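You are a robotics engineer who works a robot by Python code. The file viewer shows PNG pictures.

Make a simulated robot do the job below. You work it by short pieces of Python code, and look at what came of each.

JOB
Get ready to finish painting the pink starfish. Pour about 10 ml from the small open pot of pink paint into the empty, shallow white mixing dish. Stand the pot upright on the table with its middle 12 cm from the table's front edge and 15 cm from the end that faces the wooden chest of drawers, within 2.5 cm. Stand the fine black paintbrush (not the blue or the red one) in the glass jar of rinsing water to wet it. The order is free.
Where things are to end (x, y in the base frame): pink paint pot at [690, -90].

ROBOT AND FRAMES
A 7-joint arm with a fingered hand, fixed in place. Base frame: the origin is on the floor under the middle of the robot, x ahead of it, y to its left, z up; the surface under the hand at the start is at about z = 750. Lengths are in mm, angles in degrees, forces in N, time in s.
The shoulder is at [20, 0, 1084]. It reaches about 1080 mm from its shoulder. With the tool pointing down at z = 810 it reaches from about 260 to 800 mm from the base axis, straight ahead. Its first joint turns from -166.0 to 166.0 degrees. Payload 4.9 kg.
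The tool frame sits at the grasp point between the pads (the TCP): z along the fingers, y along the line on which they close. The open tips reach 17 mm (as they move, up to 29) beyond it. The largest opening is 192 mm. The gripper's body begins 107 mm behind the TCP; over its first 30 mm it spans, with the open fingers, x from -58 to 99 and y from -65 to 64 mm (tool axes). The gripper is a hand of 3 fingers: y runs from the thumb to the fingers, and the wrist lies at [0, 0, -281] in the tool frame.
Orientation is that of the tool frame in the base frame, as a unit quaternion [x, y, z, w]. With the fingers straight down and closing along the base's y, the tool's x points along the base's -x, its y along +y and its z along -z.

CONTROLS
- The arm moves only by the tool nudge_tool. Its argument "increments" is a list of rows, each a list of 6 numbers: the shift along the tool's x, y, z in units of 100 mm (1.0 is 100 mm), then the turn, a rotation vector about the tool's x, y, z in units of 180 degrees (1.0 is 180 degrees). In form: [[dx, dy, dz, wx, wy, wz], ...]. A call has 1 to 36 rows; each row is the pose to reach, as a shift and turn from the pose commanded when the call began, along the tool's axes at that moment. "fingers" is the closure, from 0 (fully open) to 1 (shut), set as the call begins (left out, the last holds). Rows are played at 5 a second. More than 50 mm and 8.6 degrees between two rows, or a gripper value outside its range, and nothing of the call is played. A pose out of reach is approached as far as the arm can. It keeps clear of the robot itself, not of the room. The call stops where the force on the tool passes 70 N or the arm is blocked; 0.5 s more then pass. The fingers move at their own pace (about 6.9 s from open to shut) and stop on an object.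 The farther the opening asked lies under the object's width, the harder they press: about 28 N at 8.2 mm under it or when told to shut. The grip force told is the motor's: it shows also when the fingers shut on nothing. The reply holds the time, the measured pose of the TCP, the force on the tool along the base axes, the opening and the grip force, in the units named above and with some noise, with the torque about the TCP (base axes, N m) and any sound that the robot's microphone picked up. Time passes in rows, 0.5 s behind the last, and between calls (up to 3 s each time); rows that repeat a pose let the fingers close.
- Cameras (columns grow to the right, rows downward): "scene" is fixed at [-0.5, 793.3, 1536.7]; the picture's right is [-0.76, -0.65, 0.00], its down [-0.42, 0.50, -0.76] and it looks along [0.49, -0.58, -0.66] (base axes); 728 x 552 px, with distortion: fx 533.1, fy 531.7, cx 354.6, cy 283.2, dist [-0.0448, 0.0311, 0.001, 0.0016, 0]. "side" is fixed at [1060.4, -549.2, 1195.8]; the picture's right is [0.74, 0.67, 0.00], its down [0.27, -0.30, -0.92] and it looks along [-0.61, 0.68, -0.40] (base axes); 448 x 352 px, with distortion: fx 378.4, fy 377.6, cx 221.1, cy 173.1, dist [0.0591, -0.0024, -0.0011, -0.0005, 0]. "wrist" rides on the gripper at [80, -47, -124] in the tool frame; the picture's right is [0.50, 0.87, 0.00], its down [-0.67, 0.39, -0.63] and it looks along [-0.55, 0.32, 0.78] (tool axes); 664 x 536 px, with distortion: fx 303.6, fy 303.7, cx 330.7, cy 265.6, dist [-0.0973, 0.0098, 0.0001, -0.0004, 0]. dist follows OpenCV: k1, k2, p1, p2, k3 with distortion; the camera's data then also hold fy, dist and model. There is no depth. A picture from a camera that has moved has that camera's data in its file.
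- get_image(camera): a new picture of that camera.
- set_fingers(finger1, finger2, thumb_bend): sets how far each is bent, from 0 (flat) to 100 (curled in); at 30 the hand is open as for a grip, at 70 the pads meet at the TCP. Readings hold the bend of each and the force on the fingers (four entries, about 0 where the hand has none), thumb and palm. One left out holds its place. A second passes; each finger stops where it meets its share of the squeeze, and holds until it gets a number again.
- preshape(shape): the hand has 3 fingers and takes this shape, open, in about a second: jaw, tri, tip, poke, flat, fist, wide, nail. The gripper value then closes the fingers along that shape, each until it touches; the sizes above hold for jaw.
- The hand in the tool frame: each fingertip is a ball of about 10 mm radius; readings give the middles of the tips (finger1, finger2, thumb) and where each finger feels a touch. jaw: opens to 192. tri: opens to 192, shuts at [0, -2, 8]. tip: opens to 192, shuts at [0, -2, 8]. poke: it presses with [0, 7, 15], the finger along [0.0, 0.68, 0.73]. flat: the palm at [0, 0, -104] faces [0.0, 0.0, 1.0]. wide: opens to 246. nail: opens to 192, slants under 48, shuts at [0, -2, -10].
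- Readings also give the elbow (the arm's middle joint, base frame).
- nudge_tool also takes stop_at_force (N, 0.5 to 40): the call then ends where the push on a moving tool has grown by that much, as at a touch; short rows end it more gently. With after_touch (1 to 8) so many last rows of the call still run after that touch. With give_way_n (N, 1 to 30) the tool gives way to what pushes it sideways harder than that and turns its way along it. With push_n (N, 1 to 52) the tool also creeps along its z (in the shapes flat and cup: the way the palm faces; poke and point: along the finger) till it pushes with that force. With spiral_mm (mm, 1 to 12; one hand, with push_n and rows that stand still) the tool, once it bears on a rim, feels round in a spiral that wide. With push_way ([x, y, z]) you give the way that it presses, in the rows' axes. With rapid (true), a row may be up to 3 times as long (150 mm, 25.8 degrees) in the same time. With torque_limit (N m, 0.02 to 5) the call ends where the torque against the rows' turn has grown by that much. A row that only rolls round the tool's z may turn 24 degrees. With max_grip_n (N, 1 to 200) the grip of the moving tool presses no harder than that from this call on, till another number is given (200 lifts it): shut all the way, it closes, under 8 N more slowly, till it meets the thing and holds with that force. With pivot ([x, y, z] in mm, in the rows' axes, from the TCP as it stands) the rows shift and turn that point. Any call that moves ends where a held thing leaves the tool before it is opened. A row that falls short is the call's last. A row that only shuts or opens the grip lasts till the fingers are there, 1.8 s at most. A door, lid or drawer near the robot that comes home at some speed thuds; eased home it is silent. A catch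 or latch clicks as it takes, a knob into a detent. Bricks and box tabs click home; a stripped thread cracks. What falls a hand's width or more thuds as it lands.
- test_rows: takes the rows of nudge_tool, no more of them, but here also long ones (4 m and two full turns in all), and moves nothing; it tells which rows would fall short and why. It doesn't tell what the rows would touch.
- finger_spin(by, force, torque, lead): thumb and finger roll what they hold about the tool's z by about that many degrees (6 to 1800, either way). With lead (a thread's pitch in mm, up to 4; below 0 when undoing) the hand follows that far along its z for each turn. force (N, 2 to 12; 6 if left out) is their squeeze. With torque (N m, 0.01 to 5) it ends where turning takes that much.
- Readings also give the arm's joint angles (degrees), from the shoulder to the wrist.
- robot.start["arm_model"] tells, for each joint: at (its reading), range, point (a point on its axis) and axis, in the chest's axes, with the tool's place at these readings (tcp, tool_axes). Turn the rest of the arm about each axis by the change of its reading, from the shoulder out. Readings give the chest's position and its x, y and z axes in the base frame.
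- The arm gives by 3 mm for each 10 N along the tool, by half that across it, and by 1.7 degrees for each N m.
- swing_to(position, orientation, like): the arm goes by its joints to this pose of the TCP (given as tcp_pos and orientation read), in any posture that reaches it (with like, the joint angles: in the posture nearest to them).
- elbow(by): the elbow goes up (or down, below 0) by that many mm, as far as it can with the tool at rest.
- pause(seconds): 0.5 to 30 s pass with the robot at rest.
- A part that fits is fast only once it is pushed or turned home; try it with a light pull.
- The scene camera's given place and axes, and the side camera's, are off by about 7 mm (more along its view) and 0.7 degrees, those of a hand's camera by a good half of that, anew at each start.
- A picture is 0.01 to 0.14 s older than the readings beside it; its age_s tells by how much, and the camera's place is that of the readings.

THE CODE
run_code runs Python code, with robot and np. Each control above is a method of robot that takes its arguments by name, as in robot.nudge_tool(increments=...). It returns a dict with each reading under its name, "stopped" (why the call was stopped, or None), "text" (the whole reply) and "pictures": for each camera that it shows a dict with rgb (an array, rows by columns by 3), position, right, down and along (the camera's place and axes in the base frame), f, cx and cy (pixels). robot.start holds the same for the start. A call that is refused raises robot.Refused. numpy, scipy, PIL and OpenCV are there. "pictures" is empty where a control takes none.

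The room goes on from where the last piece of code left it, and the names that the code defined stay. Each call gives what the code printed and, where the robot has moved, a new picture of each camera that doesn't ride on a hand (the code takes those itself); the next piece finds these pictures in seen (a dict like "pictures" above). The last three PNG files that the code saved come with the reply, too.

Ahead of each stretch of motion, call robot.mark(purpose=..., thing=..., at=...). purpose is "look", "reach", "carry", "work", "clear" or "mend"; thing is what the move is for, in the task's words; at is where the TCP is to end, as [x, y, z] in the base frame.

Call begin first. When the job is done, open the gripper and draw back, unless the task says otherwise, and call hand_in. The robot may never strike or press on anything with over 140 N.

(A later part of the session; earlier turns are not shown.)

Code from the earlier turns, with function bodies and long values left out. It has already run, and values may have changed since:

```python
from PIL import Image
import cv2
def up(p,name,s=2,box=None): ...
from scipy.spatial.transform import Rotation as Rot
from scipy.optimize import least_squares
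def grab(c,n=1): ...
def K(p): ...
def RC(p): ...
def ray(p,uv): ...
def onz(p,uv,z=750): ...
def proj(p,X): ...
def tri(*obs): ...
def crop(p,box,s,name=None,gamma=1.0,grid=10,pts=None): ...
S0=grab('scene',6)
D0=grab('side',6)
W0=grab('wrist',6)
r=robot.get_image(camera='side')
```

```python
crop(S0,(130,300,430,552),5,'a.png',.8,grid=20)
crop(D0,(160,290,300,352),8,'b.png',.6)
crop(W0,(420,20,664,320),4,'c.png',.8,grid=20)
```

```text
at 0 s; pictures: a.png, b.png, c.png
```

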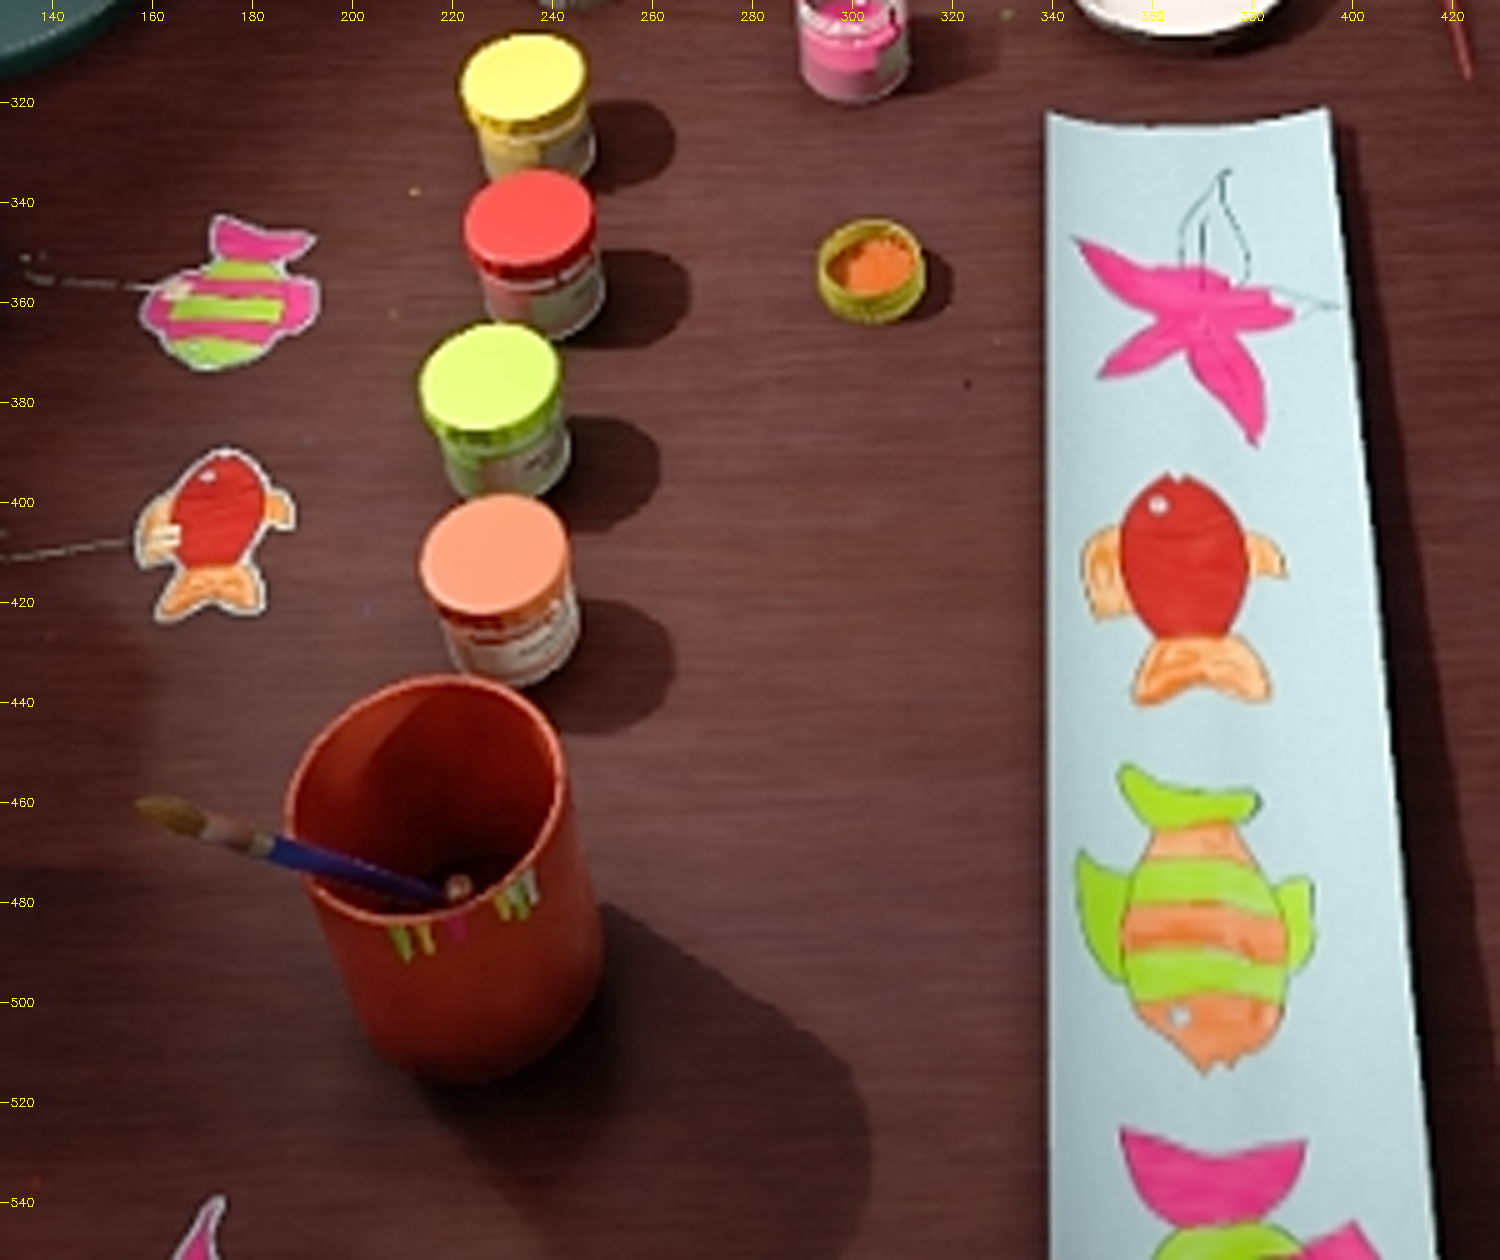

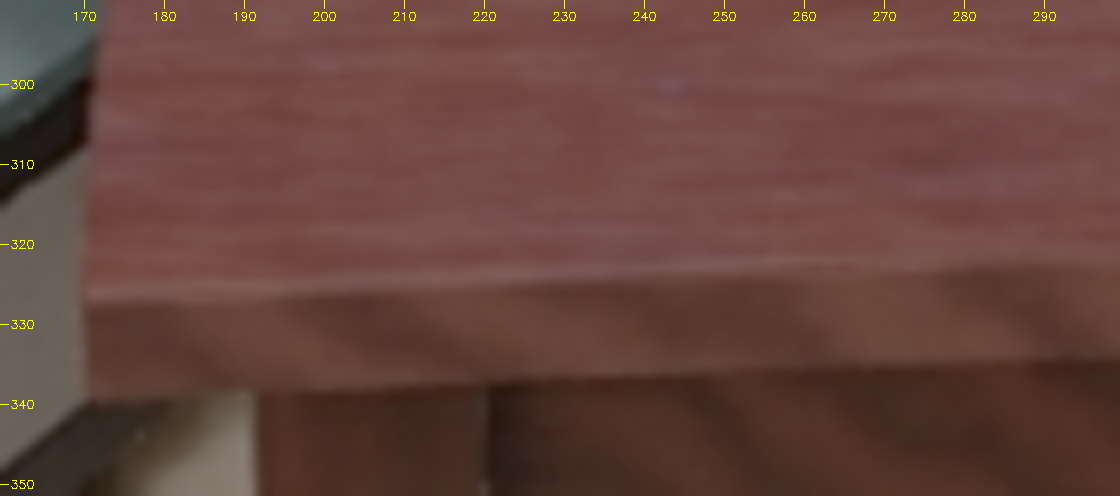

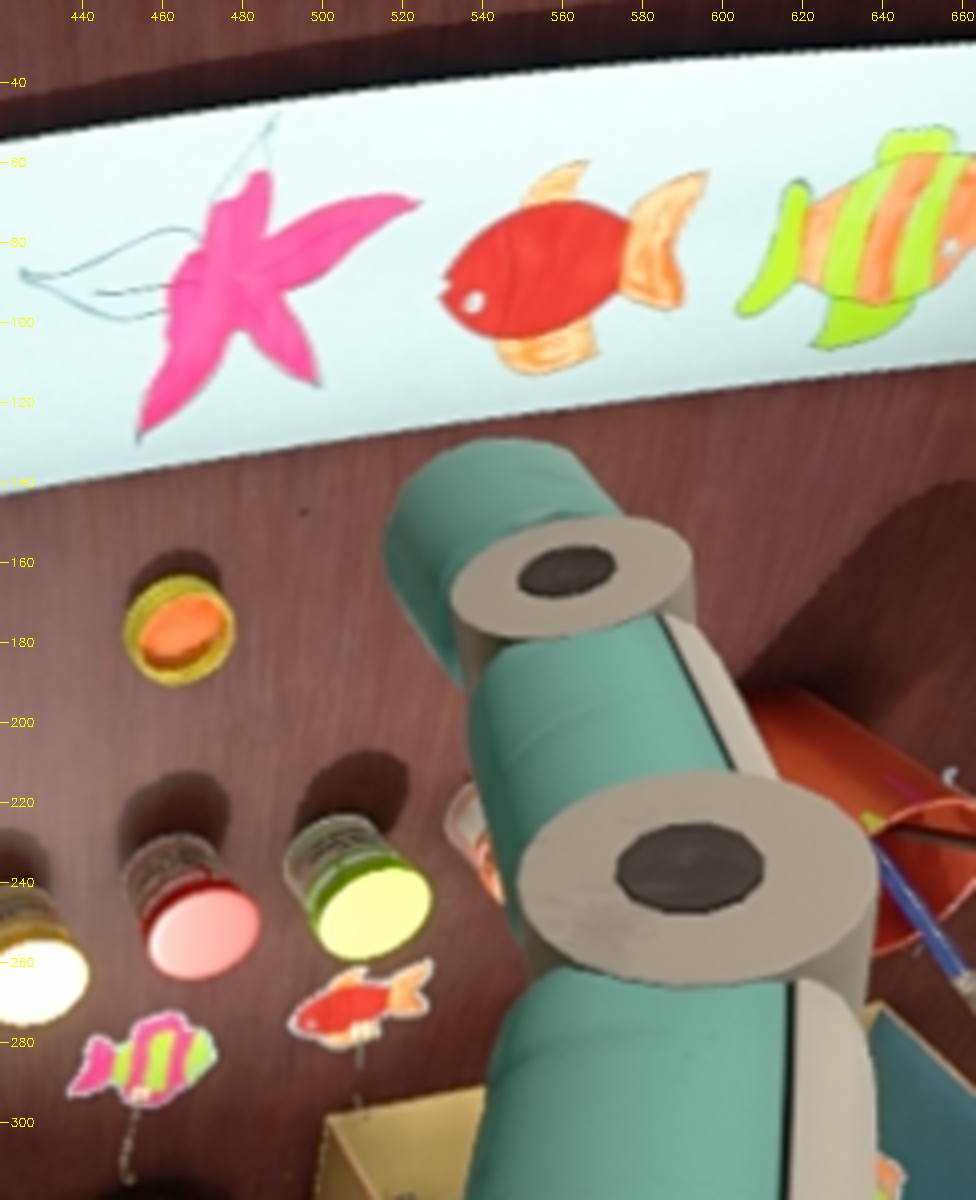

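```python
def px(box,s): return lambda x,y:(box[0]+x/s-.5,box[1]+y/s-.5)
s1=px((210,180),6);d1=px((180,150),6);w1=px((290,60),6)
s2=px((290,90),7);d2=px((180,0),8);w2=px((30,0),4)
s3=px((130,300),5);d3=px((160,290),8);w3=px((420,20),4)
d4=px((190,80),8);s4=px((140,410),7)
L={
'speck':dict(S=s1(729,737),D=d1(541,265),W=w1(458,613),t=1),
'blue':dict(S=s1(753,369),D=d1(584,548),W=w2(808,737),t=1),
'black':dict(S=s1(681,1181),W=w3(304,512),t=1),
'corner':dict(S=s1(1171,73),D=d3(84,296),W=w2(68,403),t=1),
'redsp':dict(S=s1(1148,676),W=w2(1190,220),t=0.0),
'dish':dict(S=s1(933,664),D=d1(374,259),W=w1(330,336)),
'lid':dict(S=s1(432,637),D=d1(813,292),W=w1(362,1009)),
'grey':dict(S=s1(207,669),D=d1(992,262),W=w1(466,1217)),
'yel':dict(S=s1(148,812),D=d1(939,95),W=w1(830,1233)),
'red':dict(S=s1(156,978),D=d4(1085,605),W=w1(1085,1160)),
'grn':dict(S=s3(490,377),D=d4(1046,535),W=w3(374,912)),
'org':dict(S=s3(495,555),D=d4(972,476)),
'jar':dict(S=s1(661,158),D=d1(725,414),W=w2(701,926)),
'pot':dict(S=s1(540,710),D=d1(681,147),W=w1(624,884)),
'pc1':dict(S=s1(776,853),D=d1(492,180),W=w1(729,512)),
'pc2':dict(S=s1(1114,848),D=d1(237,180),W=(811/2-.5,116/2-.5)),
'rb1':dict(S=s1(1199,478),D=d1(103,422),W=w2(837,207)),
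'rb2':dict(S=s1(1283,812),D=d1(106,211),W=w2(1408,27)),
'eye':dict(S=s3(1158,505),W=w3(473,302)),
'eye2':dict(S=s3(1180,1017),W=w3(952,248)),
'st1':dict(S=s3(1256,446),D=d4(345,648),W=w3(423,203)),
'clo':dict(S=s1(354,493),D=d1(951,371),W=w1(131,1159)),
'fe':dict(S=s3(208,476),W=w3(311,1023),t=1),
}
del L['redsp']
Rt0=Rot.from_quat([0,1,0,0]).as_matrix();T0=np.array([525.9,104.9,1087.9])
tips=[T0+Rt0@np.array(t) for t in [[91.5,53,8.2],[-91.5,53,8.2],[0,-106,8.2]]]
F=[(tips[0],dict(S=s2(753,655),D=d2(365,484))),(tips[1],dict(S=s2(182,413),D=d2(887,540))),(tips[2],dict(S=s2(830,310),D=d2(216,578)))]
for X,o in F: print(proj(S0,X),o['S'],proj(D0,X),o['D'],proj(W0,X))
def adj(p,x):
    q=dict(p);M=RC(p);u,_,vt=np.linalg.svd(M);M=u@vt
    q['position']=np.array(p['position'])+M.T@x[:3]
    M=Rot.from_rotvec(np.radians(x[3:6])).as_matrix()@M
    q['right'],q['down'],q['along']=M;return q
C0=dict(S=S0,D=D0,W=W0)
names=list(L)
X0=np.array([tri(*[(C0[c],uv) for c,uv in L[n].items() if c in C0])[0] for n in names])
for n,X in zip(names,X0):print(n,X)
def res(x):
    C={c:adj(C0[c],x[6*i:6*i+6]) for i,c in enumerate('SDW')}
    zt=x[18];X=x[19:].reshape(-1,3);r=[]
    for i,c in enumerate('SDW'):
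        k=1 if i<2 else .55
        r+=list(x[6*i:6*i+3]/(k*np.array([4,4,7])))+list(x[6*i+3:6*i+6]/(k*.45))
    r.append((zt-750)/3)
    for n,Xi in zip(names,X):
        for c,uv in L[n].items():
            if c=='t': r.append((Xi[2]-zt)/.4)
            else: r+=list((proj(C[c],Xi)[0]-uv)/.4)
    for Xi,o in F:
        for c,uv in o.items(): r+=list((proj(C[c],Xi)[0]-uv)/.7)
    return np.array(r)
sol=least_squares(res,np.r_[np.zeros(18),750,X0.ravel()],loss='soft_l1')
x=sol.x;print(np.round(x[:18].reshape(3,6),2).tolist(),x[18],np.abs(sol.fun).max(),sol.fun.std())
XS=dict(zip(names,x[19:].reshape(-1,3)))
for n in names:print(n,XS[n])
cal=dict(scene=x[:6],side=x[6:12],wrist=x[12:18])
S=adj(S0,cal['scene']);D=adj(D0,cal['side']);W=adj(W0,cal['wrist'])
```

```text
[[403.1 188.6]] (397.07142857142856, 183.07142857142856) [[224.8  60.4]] (225.125, 60.0) [[536.2 148.4]]
[[322. 155.]] (315.5, 148.5) [[290.1  67.7]] (290.375, 67.0) [[331.4 358.5]]
[[414.  139.8]] (408.07142857142856, 133.78571428571428) [[206.   72.1]] (206.5, 71.75) [[126.5 147.2]]
speck [568.7 188.4 757.6]
blue [706.9  20.5 758. ]
black [447.  347.2 758.7]
corner [ 715.1 -276.8  756.8]
dish [527.6 123.4 771.3]
lid [677.3 227.5 767.4]
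grey [722.5 295.  771.4]
yel [653.9 374.6 803.3]
red [595.5 421.1 804.3]
grn [547.8 479.7 803.9]
org [491.1 527.3 804.9]
jar [758.6  15.4 833.6]
pot [594.8 253.  799.8]
pc1 [511.6 228.2 767.2]
pc2 [426.3 151.1 767.5]
rb1 [526.3 -35.  761.6]
rb2 [396.4  95.2 762.1]
eye [359.3 342.9 758.7]
eye2 [233.9 484.3 758. ]
st1 [347.7 299.6 758.7]
clo [754.2 193.6 773.4]
fe [625.7 557.6 757. ]
[[1.46, 3.09, 2.79, 0.42, -0.61, 0.17], [-1.01, -2.96, -2.28, 0.29, 0.07, -0.32], [-0.93, -1.01, 0.27, -0.15, -0.02, -0.0]] 750.8603100344873 2.364686091257582 0.45218182090090026
speck [562.9 187.2 750.9]
blue [700.8  18.6 751. ]
black [439.9 345.9 750.9]
corner [ 707.1 -279.   750.7]
dish [520.8 122.1 764.8]
lid [671.9 225.9 760.8]
grey [717.6 293.1 764.7]
yel [649.2 373.  796.9]
red [590.5 419.7 797.7]
grn [543.  478.6 797.2]
org [484.2 526.  796.9]
jar [752.2  13.9 827.9]
pot [589.5 251.8 793.4]
pc1 [505.3 227.5 760.6]
pc2 [419.7 150.9 760.7]
rb1 [519.3 -36.5 755.2]
rb2 [389.   94.4 755.2]
eye [351.6 342.1 751. ]
eye2 [226.  484.5 752.4]
st1 [340.6 300.3 752.6]
clo [748.9 191.5 766.9]
fe [618.8 554.6 750.9]
at 0 s; pictures: none, as the robot has not moved
```

```python
def circ(c,r,n=40,ax=None):
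    t=np.linspace(0,2*np.pi,n,endpoint=False);P_=np.c_[r*np.cos(t),r*np.sin(t),0*t]
    if ax is not None: P_=P_@ax.T
    return np.array(c)+P_
def show3(c,rings,name,cams=None,half=(20,18,26),sz=520,g=.8):
    ims=[]
    for p,h in zip(cams or [S,D,W],half):
        u,v=proj(p,c)[0].astype(int)
        H_,W_=p['rgb'].shape[:2]
        u=min(max(u,h),W_-h);v=min(max(v,h),H_-h)
        box=(u-h,v-h,u+h,v+h)
        pts=np.vstack([proj(p,r_) for r_ in rings]) if rings else None
        a=crop(p,box,sz/(2*h),None,g,10,pts);b=crop(p,box,sz/(2*h),None,g,10)
        ims.append(np.vstack([cv2.resize(a,(sz,sz)),cv2.resize(b,(sz,sz))]))
    Image.fromarray(np.hstack(ims)).save(name)
pot=XS['pot']
show3(pot-[0,0,20],[circ(pot,21),circ([pot[0],pot[1],751],22),circ([pot[0],pot[1],776],20.5)],'a.png')
jar=XS['jar']
show3(jar-[0,0,38],[circ(jar,31),circ([jar[0],jar[1],751],34),circ([jar[0],jar[1],795],32)],'b.png',half=(26,32,36))
# cup
cupX,e=tri((S,s4(525,350)),(D,d4(912,271)));print(cupX,e)
show3(cupX-[0,0,30],[circ(cupX,41),circ([cupX[0],cupX[1],751],39)],'c.png',half=(55,32,50))
print('tip',tri((S,s4(572,472)),(D,d4(835,115))))
print('bluetip',tri((S,s4(120,355)),(D,d4(1043,118))))
print('blueferr',tri((S,s4(310,418)),(D,d4(984,208))))
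print('dish r',np.linalg.norm(onz(W,w1(99,340),764.8)-onz(W,w1(561,335),764.8))/2)
for uv in [(421,245),(480,460),(510,549)]: print(onz(S,uv,751))
for uv in [w2(700,106),w2(320,275),w2(68,403),w2(400,885),(256,382)]: print(onz(W,uv,751))
```

```text
[399.6 612.5 850.9] [array([-0.2, -0.1]), array([-0.1,  0. ])]
tip (array([340.4, 637.3, 907.3]), [array([0.1, 0. ]), array([ 0., -0.])])
bluetip (array([420.6, 677.5, 909.9]), [array([-0.2, -0.1]), array([-0.1,  0. ])])
blueferr (array([407.9, 654.7, 872. ]), [array([-0.7, -0.2]), array([-0.3,  0.1])])
dish r 53.02519679298494
[ 532. -105.  751.]
[130.2 308.2 751. ]
[ 25.5 404.1 751. ]
[513.5 -86.6 751. ]
[ 619.6 -192.   751. ]
[ 706.7 -278.8  751. ]
[ 861.2 -125.3  751. ]
[1255.9  273.8  751. ]
at 0 s; pictures: a.png, b.png, c.png
```

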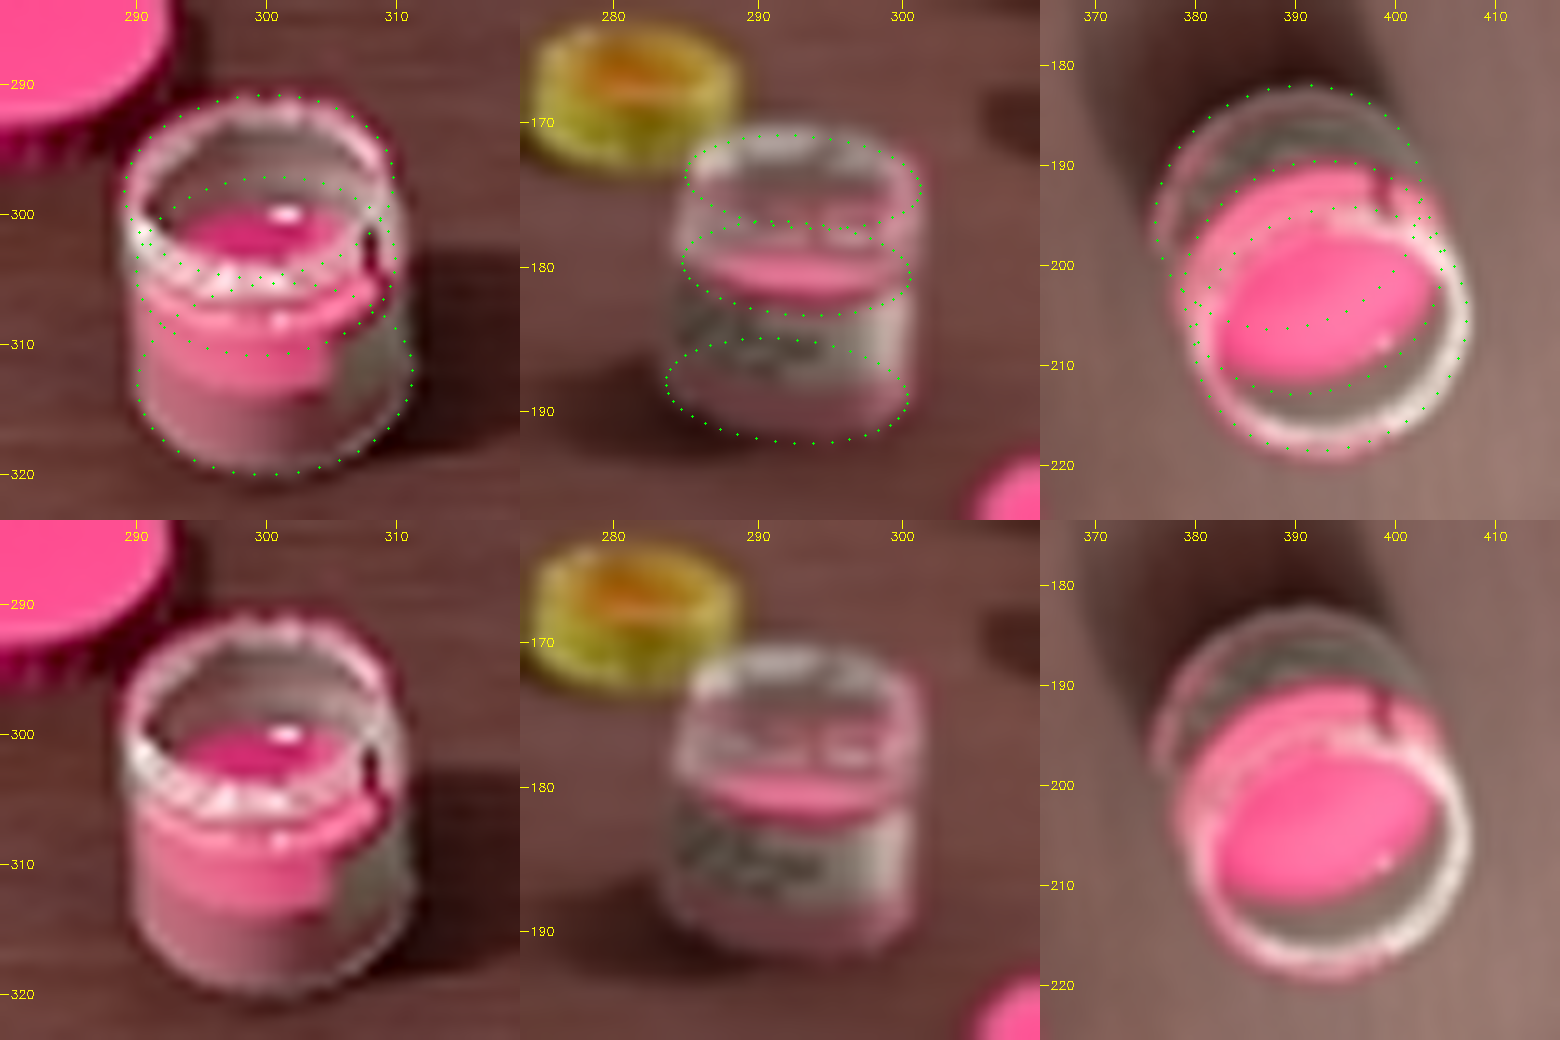

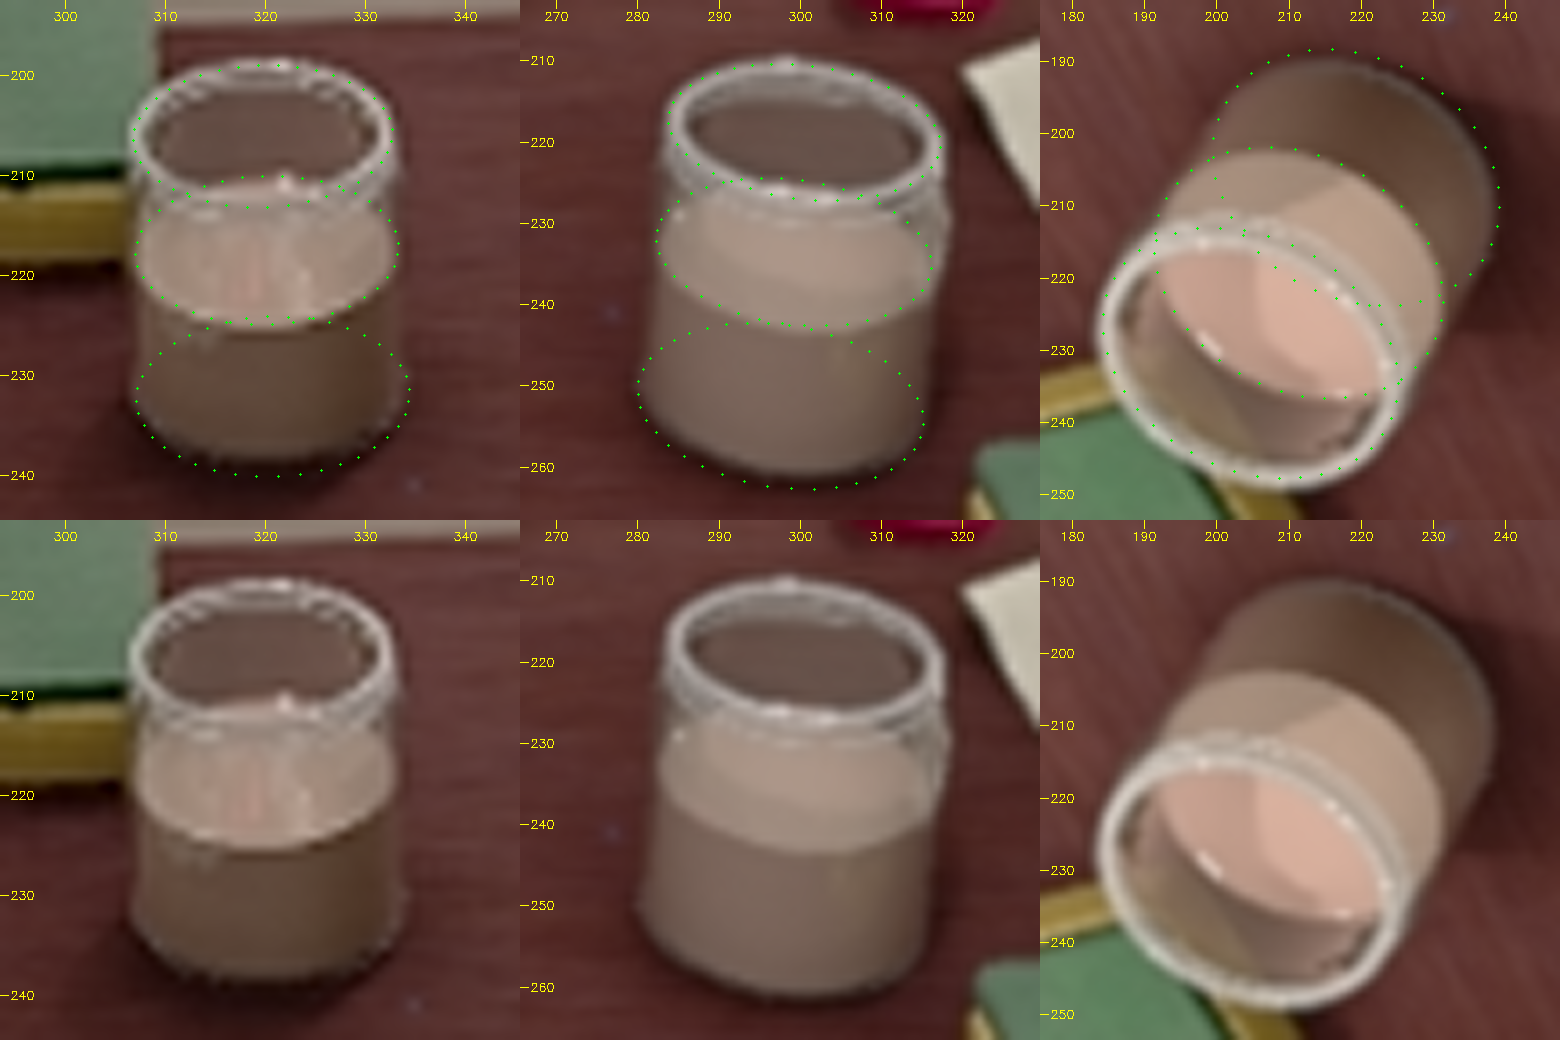

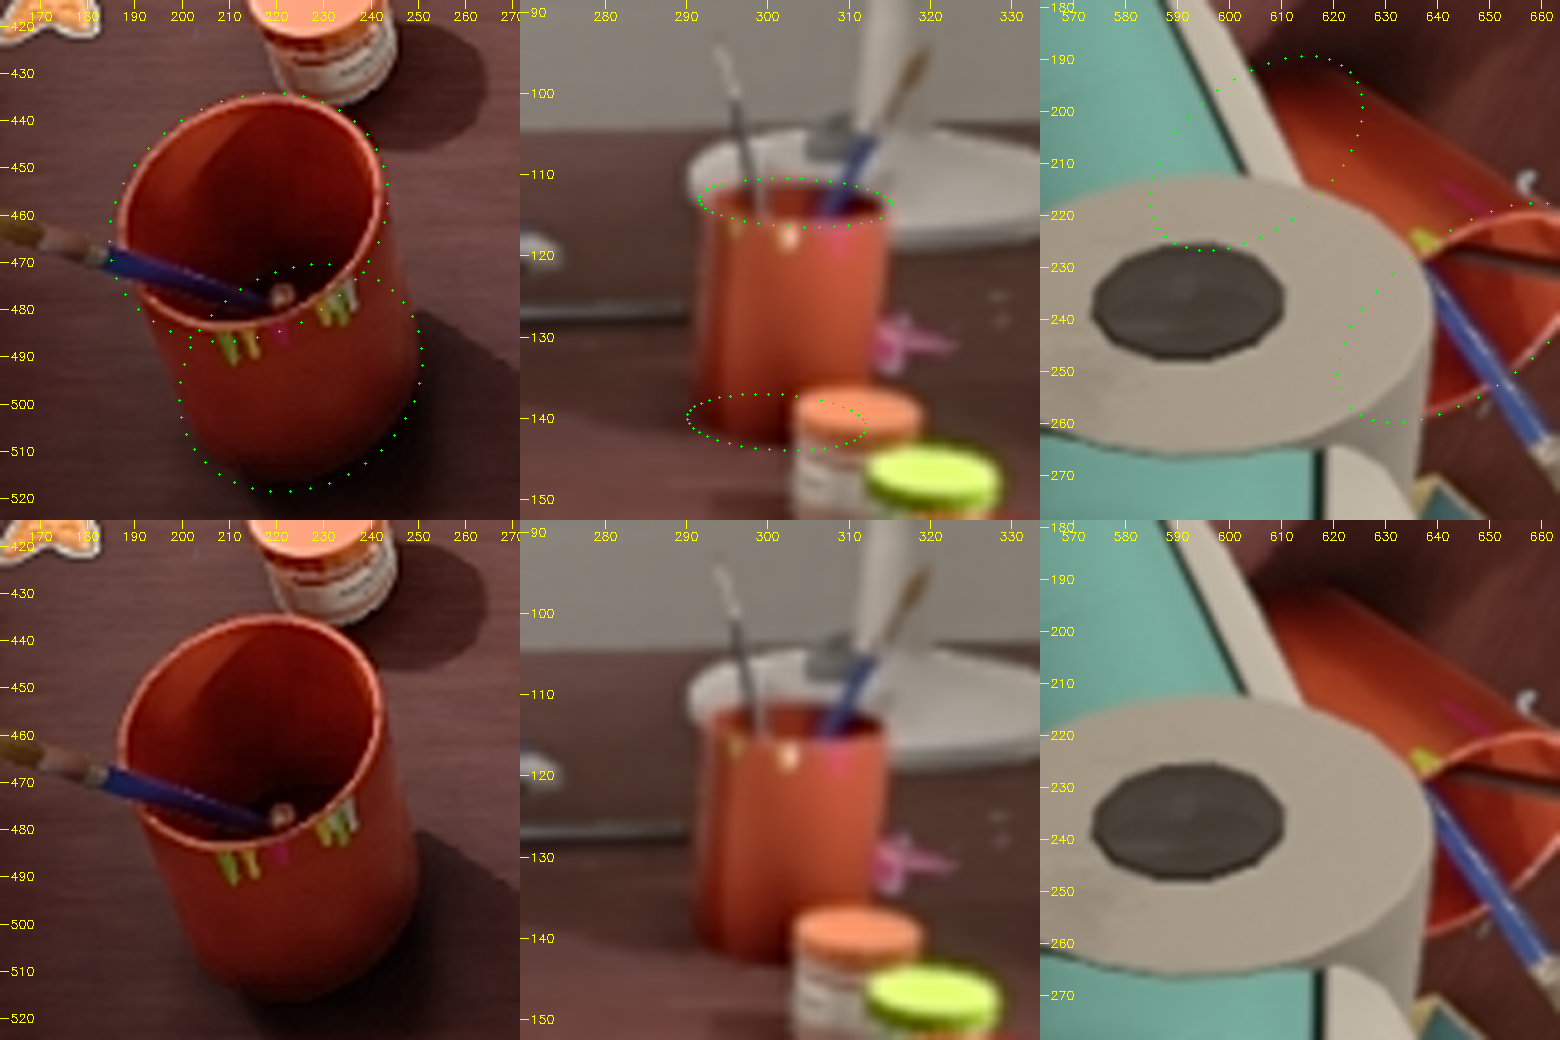

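```python
def onplane(p,uv,P0,n):
    d=ray(p,uv);o=np.array(p['position']);return o+d*((np.array(P0)-o)@n)/(d@n)
er=Rt0@np.array([-.866,.5,0]);nrm=np.cross([0,0,1],er)
for p,uvs in [(S,[s2(372,22),s2(241,200),s2(189,340),s2(182,413)]),(D,[d2(702,55),d2(826,277),d2(872,439),d2(887,540)])]:
    sg=np.sign((p['position']-T0)@nrm)
    for i,uv in enumerate(uvs):
        X=onplane(p,uv,T0+nrm*sg*(11 if i<3 else 0),nrm)-T0
        print(round(X@er,1),round(-X[2],1))
er1=Rt0@np.array([.866,.5,0]);n1=np.cross([0,0,1],er1);sg=np.sign((W['position']-T0)@n1)
for off in (10,12):
  for uv in [w3(690,868),w3(566,572),w3(520,885),w3(878,900),w3(452,600),w3(693,560)]:
    X=onplane(W,uv,T0+n1*sg*off,n1)-T0;print(off,round(X@er1,1),round(-X[2],1))
am=robot.start['arm_model']
AX=np.array(am['axis']);AX/=np.linalg.norm(AX,axis=1)[:,None];PT=np.array(am['point']);Q0=np.array(am['at']);RNG=np.array(am['range'])
CH=np.array([0.3,0,1083.5])
def fk(q,all=False):
    R=np.eye(3);t=np.zeros(3);pts=[]
    for i in range(7):
        pts.append(R@PT[i]+t+CH)
        Ri=Rot.from_rotvec(AX[i]*np.radians(q[i]-Q0[i])).as_matrix()
        t=t+R@(PT[i]-Ri@PT[i]);R=R@Ri
    p=R@np.array(am['tcp'])+t+CH;Rr=R@np.array(am['tool_axes']).T
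    return (p,Rr,np.array(pts)) if all else (p,Rr)
def ik(p,R,q0):
    q0=np.clip(q0,RNG[:,0]+.01,RNG[:,1]-.01)
    def f(q):
        a,b=fk(q);return np.r_[a-p,300*Rot.from_matrix(b@R.T).as_rotvec(),.02*(q-q0)]
    s=least_squares(f,q0,bounds=(RNG[:,0],RNG[:,1]));return s.x,np.linalg.norm(s.fun[:6])
def Rz(a): return Rot.from_euler('z',a,degrees=True).as_matrix()
def Rax(ax,a): ax=np.array(ax,float);return Rot.from_rotvec(ax/np.linalg.norm(ax)*np.radians(a)).as_matrix()
def hd(a): return np.array([np.cos(np.radians(a)),np.sin(np.radians(a)),0])
Z=np.array([0,0,1.])
for yaw in (0,-30,-60,-90):
    Rg=Rz(yaw)@Rt0;pd=hd(-30+yaw)
    q,e=ik(np.array([589.5,251.8,780]),Rg,Q0);print(yaw,q,round(e,2))
    for th in (30,50,70):
        q,e=ik(np.array([521,122,805])-pd*25,Rax(np.cross(Z,pd),th)@Rg,q);print('   ',th,q,round(e,2),fk(q,1)[2][[3,5]].ravel())
print(robot.start['text'])
```

```text
53.5 -103.9
86.4 -56.7
100.8 -18.3
106.2 8.0
52.8 -107.1
86.4 -56.6
100.6 -18.1
105.8 8.3
10 85.9 -59.2
10 99.4 -21.5
10 76.6 -54.7
10 92.8 -67.6
10 90.6 -18.1
10 107.1 -27.5
12 84.8 -61.0
12 97.9 -24.3
12 75.7 -56.6
12 91.4 -69.2
12 89.3 -21.0
12 105.4 -30.2
0 [-30.2  35.1  19.   76.7  -0.   49.3 -59.8] 0.0
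    30 [-12.2  34.5  18.3  77.8  20.5  73.6 -87.9] 0.0 [ 284.7   57.  1310.4  621.    64.3 1048.5]
    50 [ -7.5  52.   13.4  61.9  27.9  95.4 -90.9] 0.01 [ 340.8   42.2 1234.5  685.8   26.9  985.7]
    70 [ -4.6  79.7 -12.   57.9  36.3 115.  -89.2] 3.18 [ 379.3   29.1 1148.2  725.1    2.   902.9]
-30 [-30.2  35.1  19.   76.7  -0.   49.3 -29.8] 0.01
    30 [ -8.2  27.1  22.1  83.8  31.4  62.9 -70.3] 0.01 [ 262.9   35.  1332.9  578.7   22.  1048.5]
    50 [ -0.7  39.8  20.4  72.9  42.6  80.5 -79.8] 0.0 [ 312.4    3.6 1278.4  616.1  -42.8  985.7]
    70 [  4.   54.6  18.   61.4  51.9  98.  -83. ] 0.0 [ 351.4  -22.9 1204.4  640.5  -85.1  901.2]
-60 [-30.2  35.1  19.   76.7  -0.   49.3   0.2] 0.01
    30 [ -6.6  17.   28.4  90.6  41.5  48.5 -52.8] 0.01 [ 228.4   24.  1355.4  521.     6.5 1048.5]
    50 [  3.8  24.1  31.3  84.1  59.2  62.8 -73.3] 0.0 [ 265.1  -16.3 1318.7  521.   -68.3  985.7]
    70 [ 10.5  36.   32.9  75.7  69.9  79.7 -84.6] 0.0 [ 304.5  -53.  1258.4  521.  -117.1  901.2]
-90 [-30.2  35.1  19.   76.7  -0.   49.3  30.2] 0.01
    30 [ -8.8   3.9  39.8  94.   48.   31.6 -30.6] 0.02 [ 184.2   25.2 1367.5  463.2   22.  1048.5]
    50 [  4.3   0.5  54.3  87.5  79.4  44.6 -68.5] 0.01 [ 192.1  -12.9 1336.2  425.8  -42.8  985.7]
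    70 [ 13.3   8.4  63.   79.5  94.4  64.5 -88.9] 0.01 [ 224.8  -48.6 1283.   401.4  -85.1  901.2]
time: 0.0
tcp_pos: [525.7, 104.6, 1087.8]
orientation: [0.0, 1.0, 0.0, 0.0]
force: [-0.1, -0.1, 0.2]
wrist_torque: [-0.01, -0.02, 0.0]
finger_gap: 191.9
finger_force: 0.1
shape: jaw
bend: [30.0, 30.0, 30.0]
finger forces: [0.0, 0.0, 0.1, 0.0, 0.0, 0.1]
fingertips: [[91.3, 52.8, 8.9], [-91.3, 53.6, 7.9], [0.9, -105.6, 8.0]]
joint angles: [-19.3, 3.8, 9.9, 90.1, 0.0, 76.3, -70.7]
elbow: [111.3, 31.0, 1428.7]
chest position: [0.6, 0.9, 1083.8]
chest axes: [[1.0, 0.0004, -0.0001], [-0.0004, 1.0, 0.0], [0.0001, 0.0, 1.0]]
at 0 s; pictures: none, as the robot has not moved
```

```python
from scipy.spatial.transform import Slerp
from scipy.special import comb
cmd=[np.array([525.7,104.8,1087.9]),Rt0.copy()]
def rows_of(path,base=None):
    p0,R0=base or cmd
    return [list(map(float,np.r_[R0.T@(p-p0)/100,Rot.from_matrix(R0.T@R).as_rotvec()/np.pi])) for p,R in path]
def steps(path):
    pp=[tuple(cmd)]+list(path)
    return max(np.linalg.norm(a[0]-b[0]) for a,b in zip(pp,pp[1:])),max(np.degrees(Rot.from_matrix(a[1].T@b[1]).magnitude()) for a,b in zip(pp,pp[1:]))
def play(path,quiet=False,**kw):
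    global last
    r=robot.nudge_tool(increments=rows_of(path),**kw);last=r
    if r['stopped']:
        print('STOPPED',r['stopped']);cmd[0]=np.array(r['tcp_pos'],float);cmd[1]=Rot.from_quat(r['orientation']).as_matrix()
    else: cmd[0]=np.array(path[-1][0],float);cmd[1]=path[-1][1].copy()
    if not quiet: print(r['text'])
    print('err',np.array(r['tcp_pos'])-cmd[0],np.degrees(Rot.from_matrix(Rot.from_quat(r['orientation']).as_matrix()@cmd[1].T).as_rotvec()).round(2).tolist())
    return r
def bez(P_,s):
    n=len(P_)-1;return sum(comb(n,i)*s**i*(1-s)**(n-i)*np.array(P_[i],float) for i in range(n+1))
def ease(t): t=np.clip(t,0,1);return t*t*(3-2*t)
def slerp(A,B,s): return Rot.from_rotvec(Rot.from_matrix(B@A.T).as_rotvec()*s).as_matrix()@A
def look(c,n=4): return adj(grab(c,n),cal[c])
Rg=Rz(-80)@Rt0;G=np.array([589.5,251.8,790.5]);p0=cmd[0].copy()
N=21
path=[(bez([p0,[G[0],G[1],1000],[G[0],G[1],900],G],ease(i/N)),slerp(Rt0,Rg,ease(i/17))) for i in range(1,N+1)]
print(steps(path));print(robot.test_rows(increments=rows_of(path))['text'])
robot.mark(purpose='reach',thing='pink paint pot',at=G.tolist())
r=play(path,fingers=0.6)
print(r['pictures'].keys())
W1=look('wrist');crop(W1,(0,0,664,536),2,'a.png',1,50)
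```

```text
(np.float64(24.430536038332523), np.float64(7.0506818644412865))
every row is in reach
fingertips at the last pose, as now bent (base frame): [[626.0, 351.0, 783.0], [657.0, 171.0, 783.0], [485.0, 233.0, 783.0]]
time: 4.5
tcp_pos: [589.5, 250.8, 790.9]
orientation: [0.642, 0.767, -0.002, -0.001]
force: [-0.4, 0.4, 0.5]
wrist_torque: [0.01, 0.01, 0.01]
finger_gap: 75.0
finger_force: 0.1
shape: jaw
bend: [54.0, 54.0, 54.0]
finger forces: [0.0, 0.0, 0.1, 0.0, 0.1, 0.1]
fingertips: [[41.6, 24.4, 8.0], [-41.3, 23.5, 8.0], [0.0, -48.5, 7.5]]
joint angles: [-30.1, 33.8, 19.6, 76.1, 0.0, 50.7, 20.1]
elbow: [251.3, 136.5, 1310.5]
joints allow a turn about the tool's z of: [150.0, -190.0]
chest position: [0.6, 0.9, 1083.8]
chest axes: [[1.0, 0.0004, -0.0001], [-0.0004, 1.0, -0.0001], [0.0001, 0.0001, 1.0]]
err [ 0.  -1.   0.4] [-0.1, 0.24, 0.14]
dict_keys([])
at 5 s; pictures: scene, side, a.png
```

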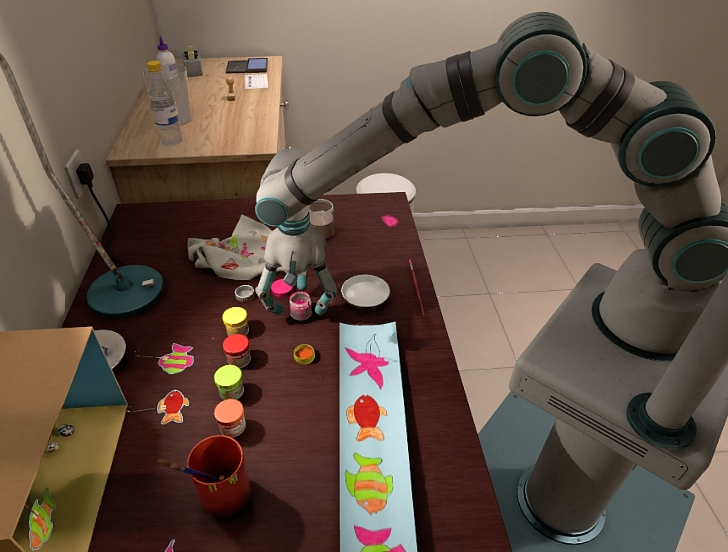

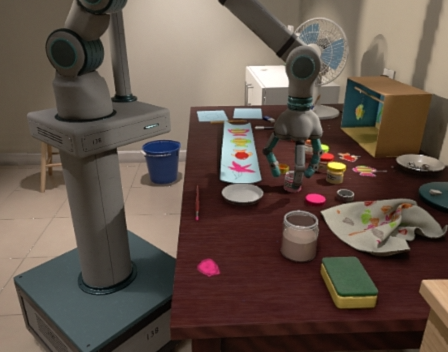

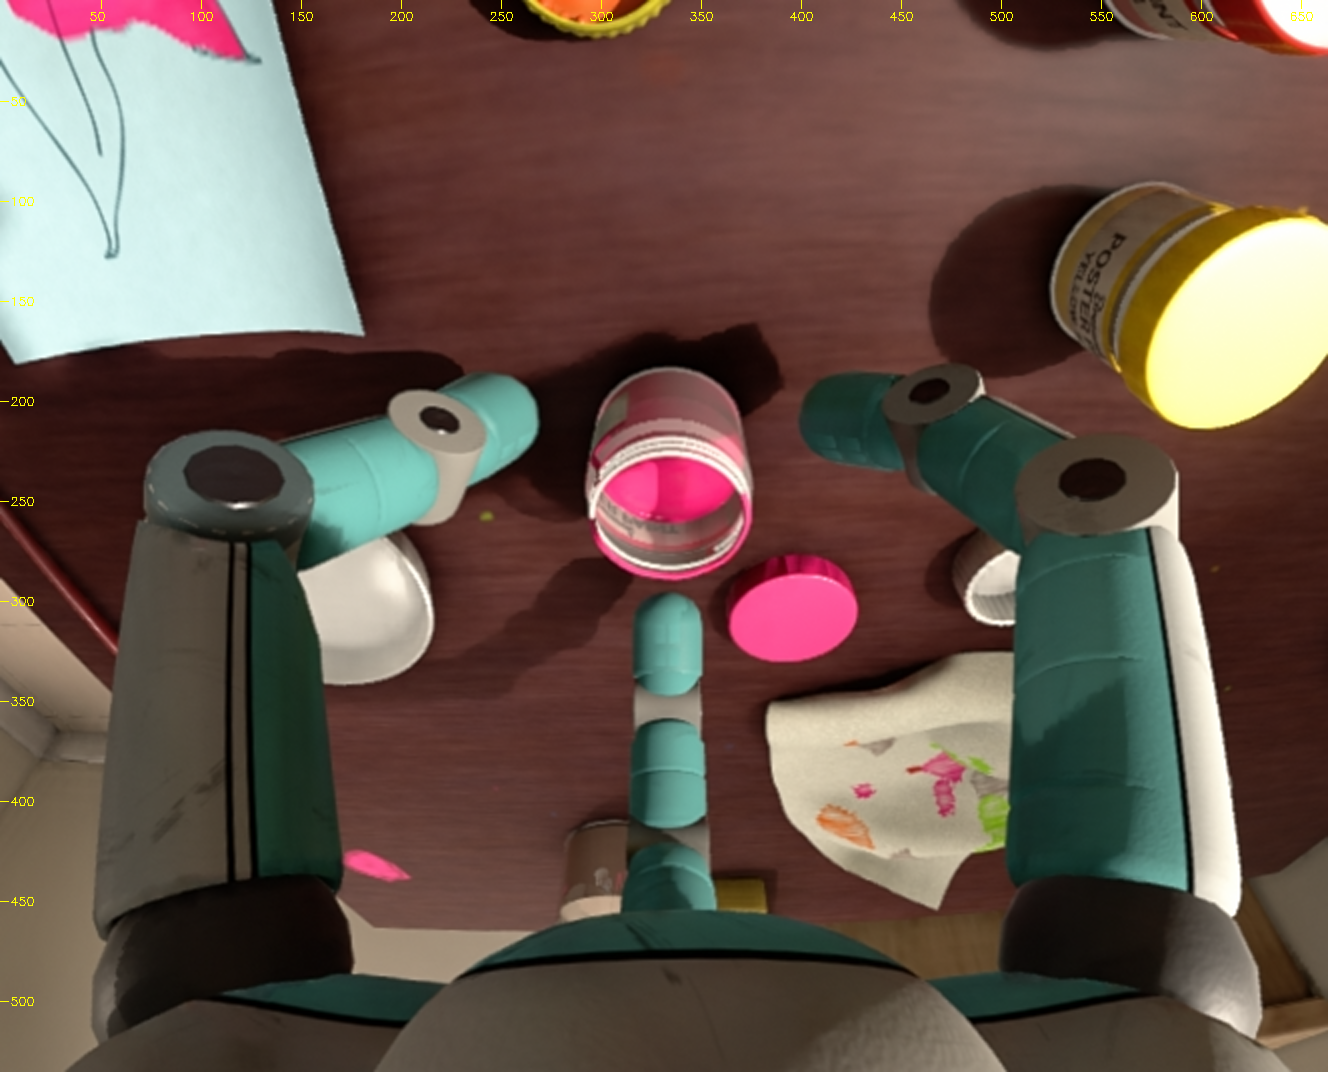

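```python
W1=look('wrist',10);S1=look('scene');D1=look('side')
print(W1['position'])
crop(W1,(280,172,390,300),10,'a.png',.8)
crop(S1,(250,235,350,330),10,'b.png',.8)
crop(W1,(515,80,664,225),8,'c.png',.7)
print(onz(W1,(487/2-.5,517/2-.5),750.9),XS['speck'])
for n in ['pc1','pc2','lid','speck']: print(n,(proj(W1,XS[n])+.5)*2)
```

```text
[530.  322.2 913.2]
[563.8 187.9 750.9] [562.9 187.2 750.9]
pc1 [[362.5 335.1]]
pc2 [[ 11.2 366.1]]
lid [[791.5 621.5]]
speck [[483.6 516.7]]
at 5 s; pictures: a.png, b.png, c.png
```

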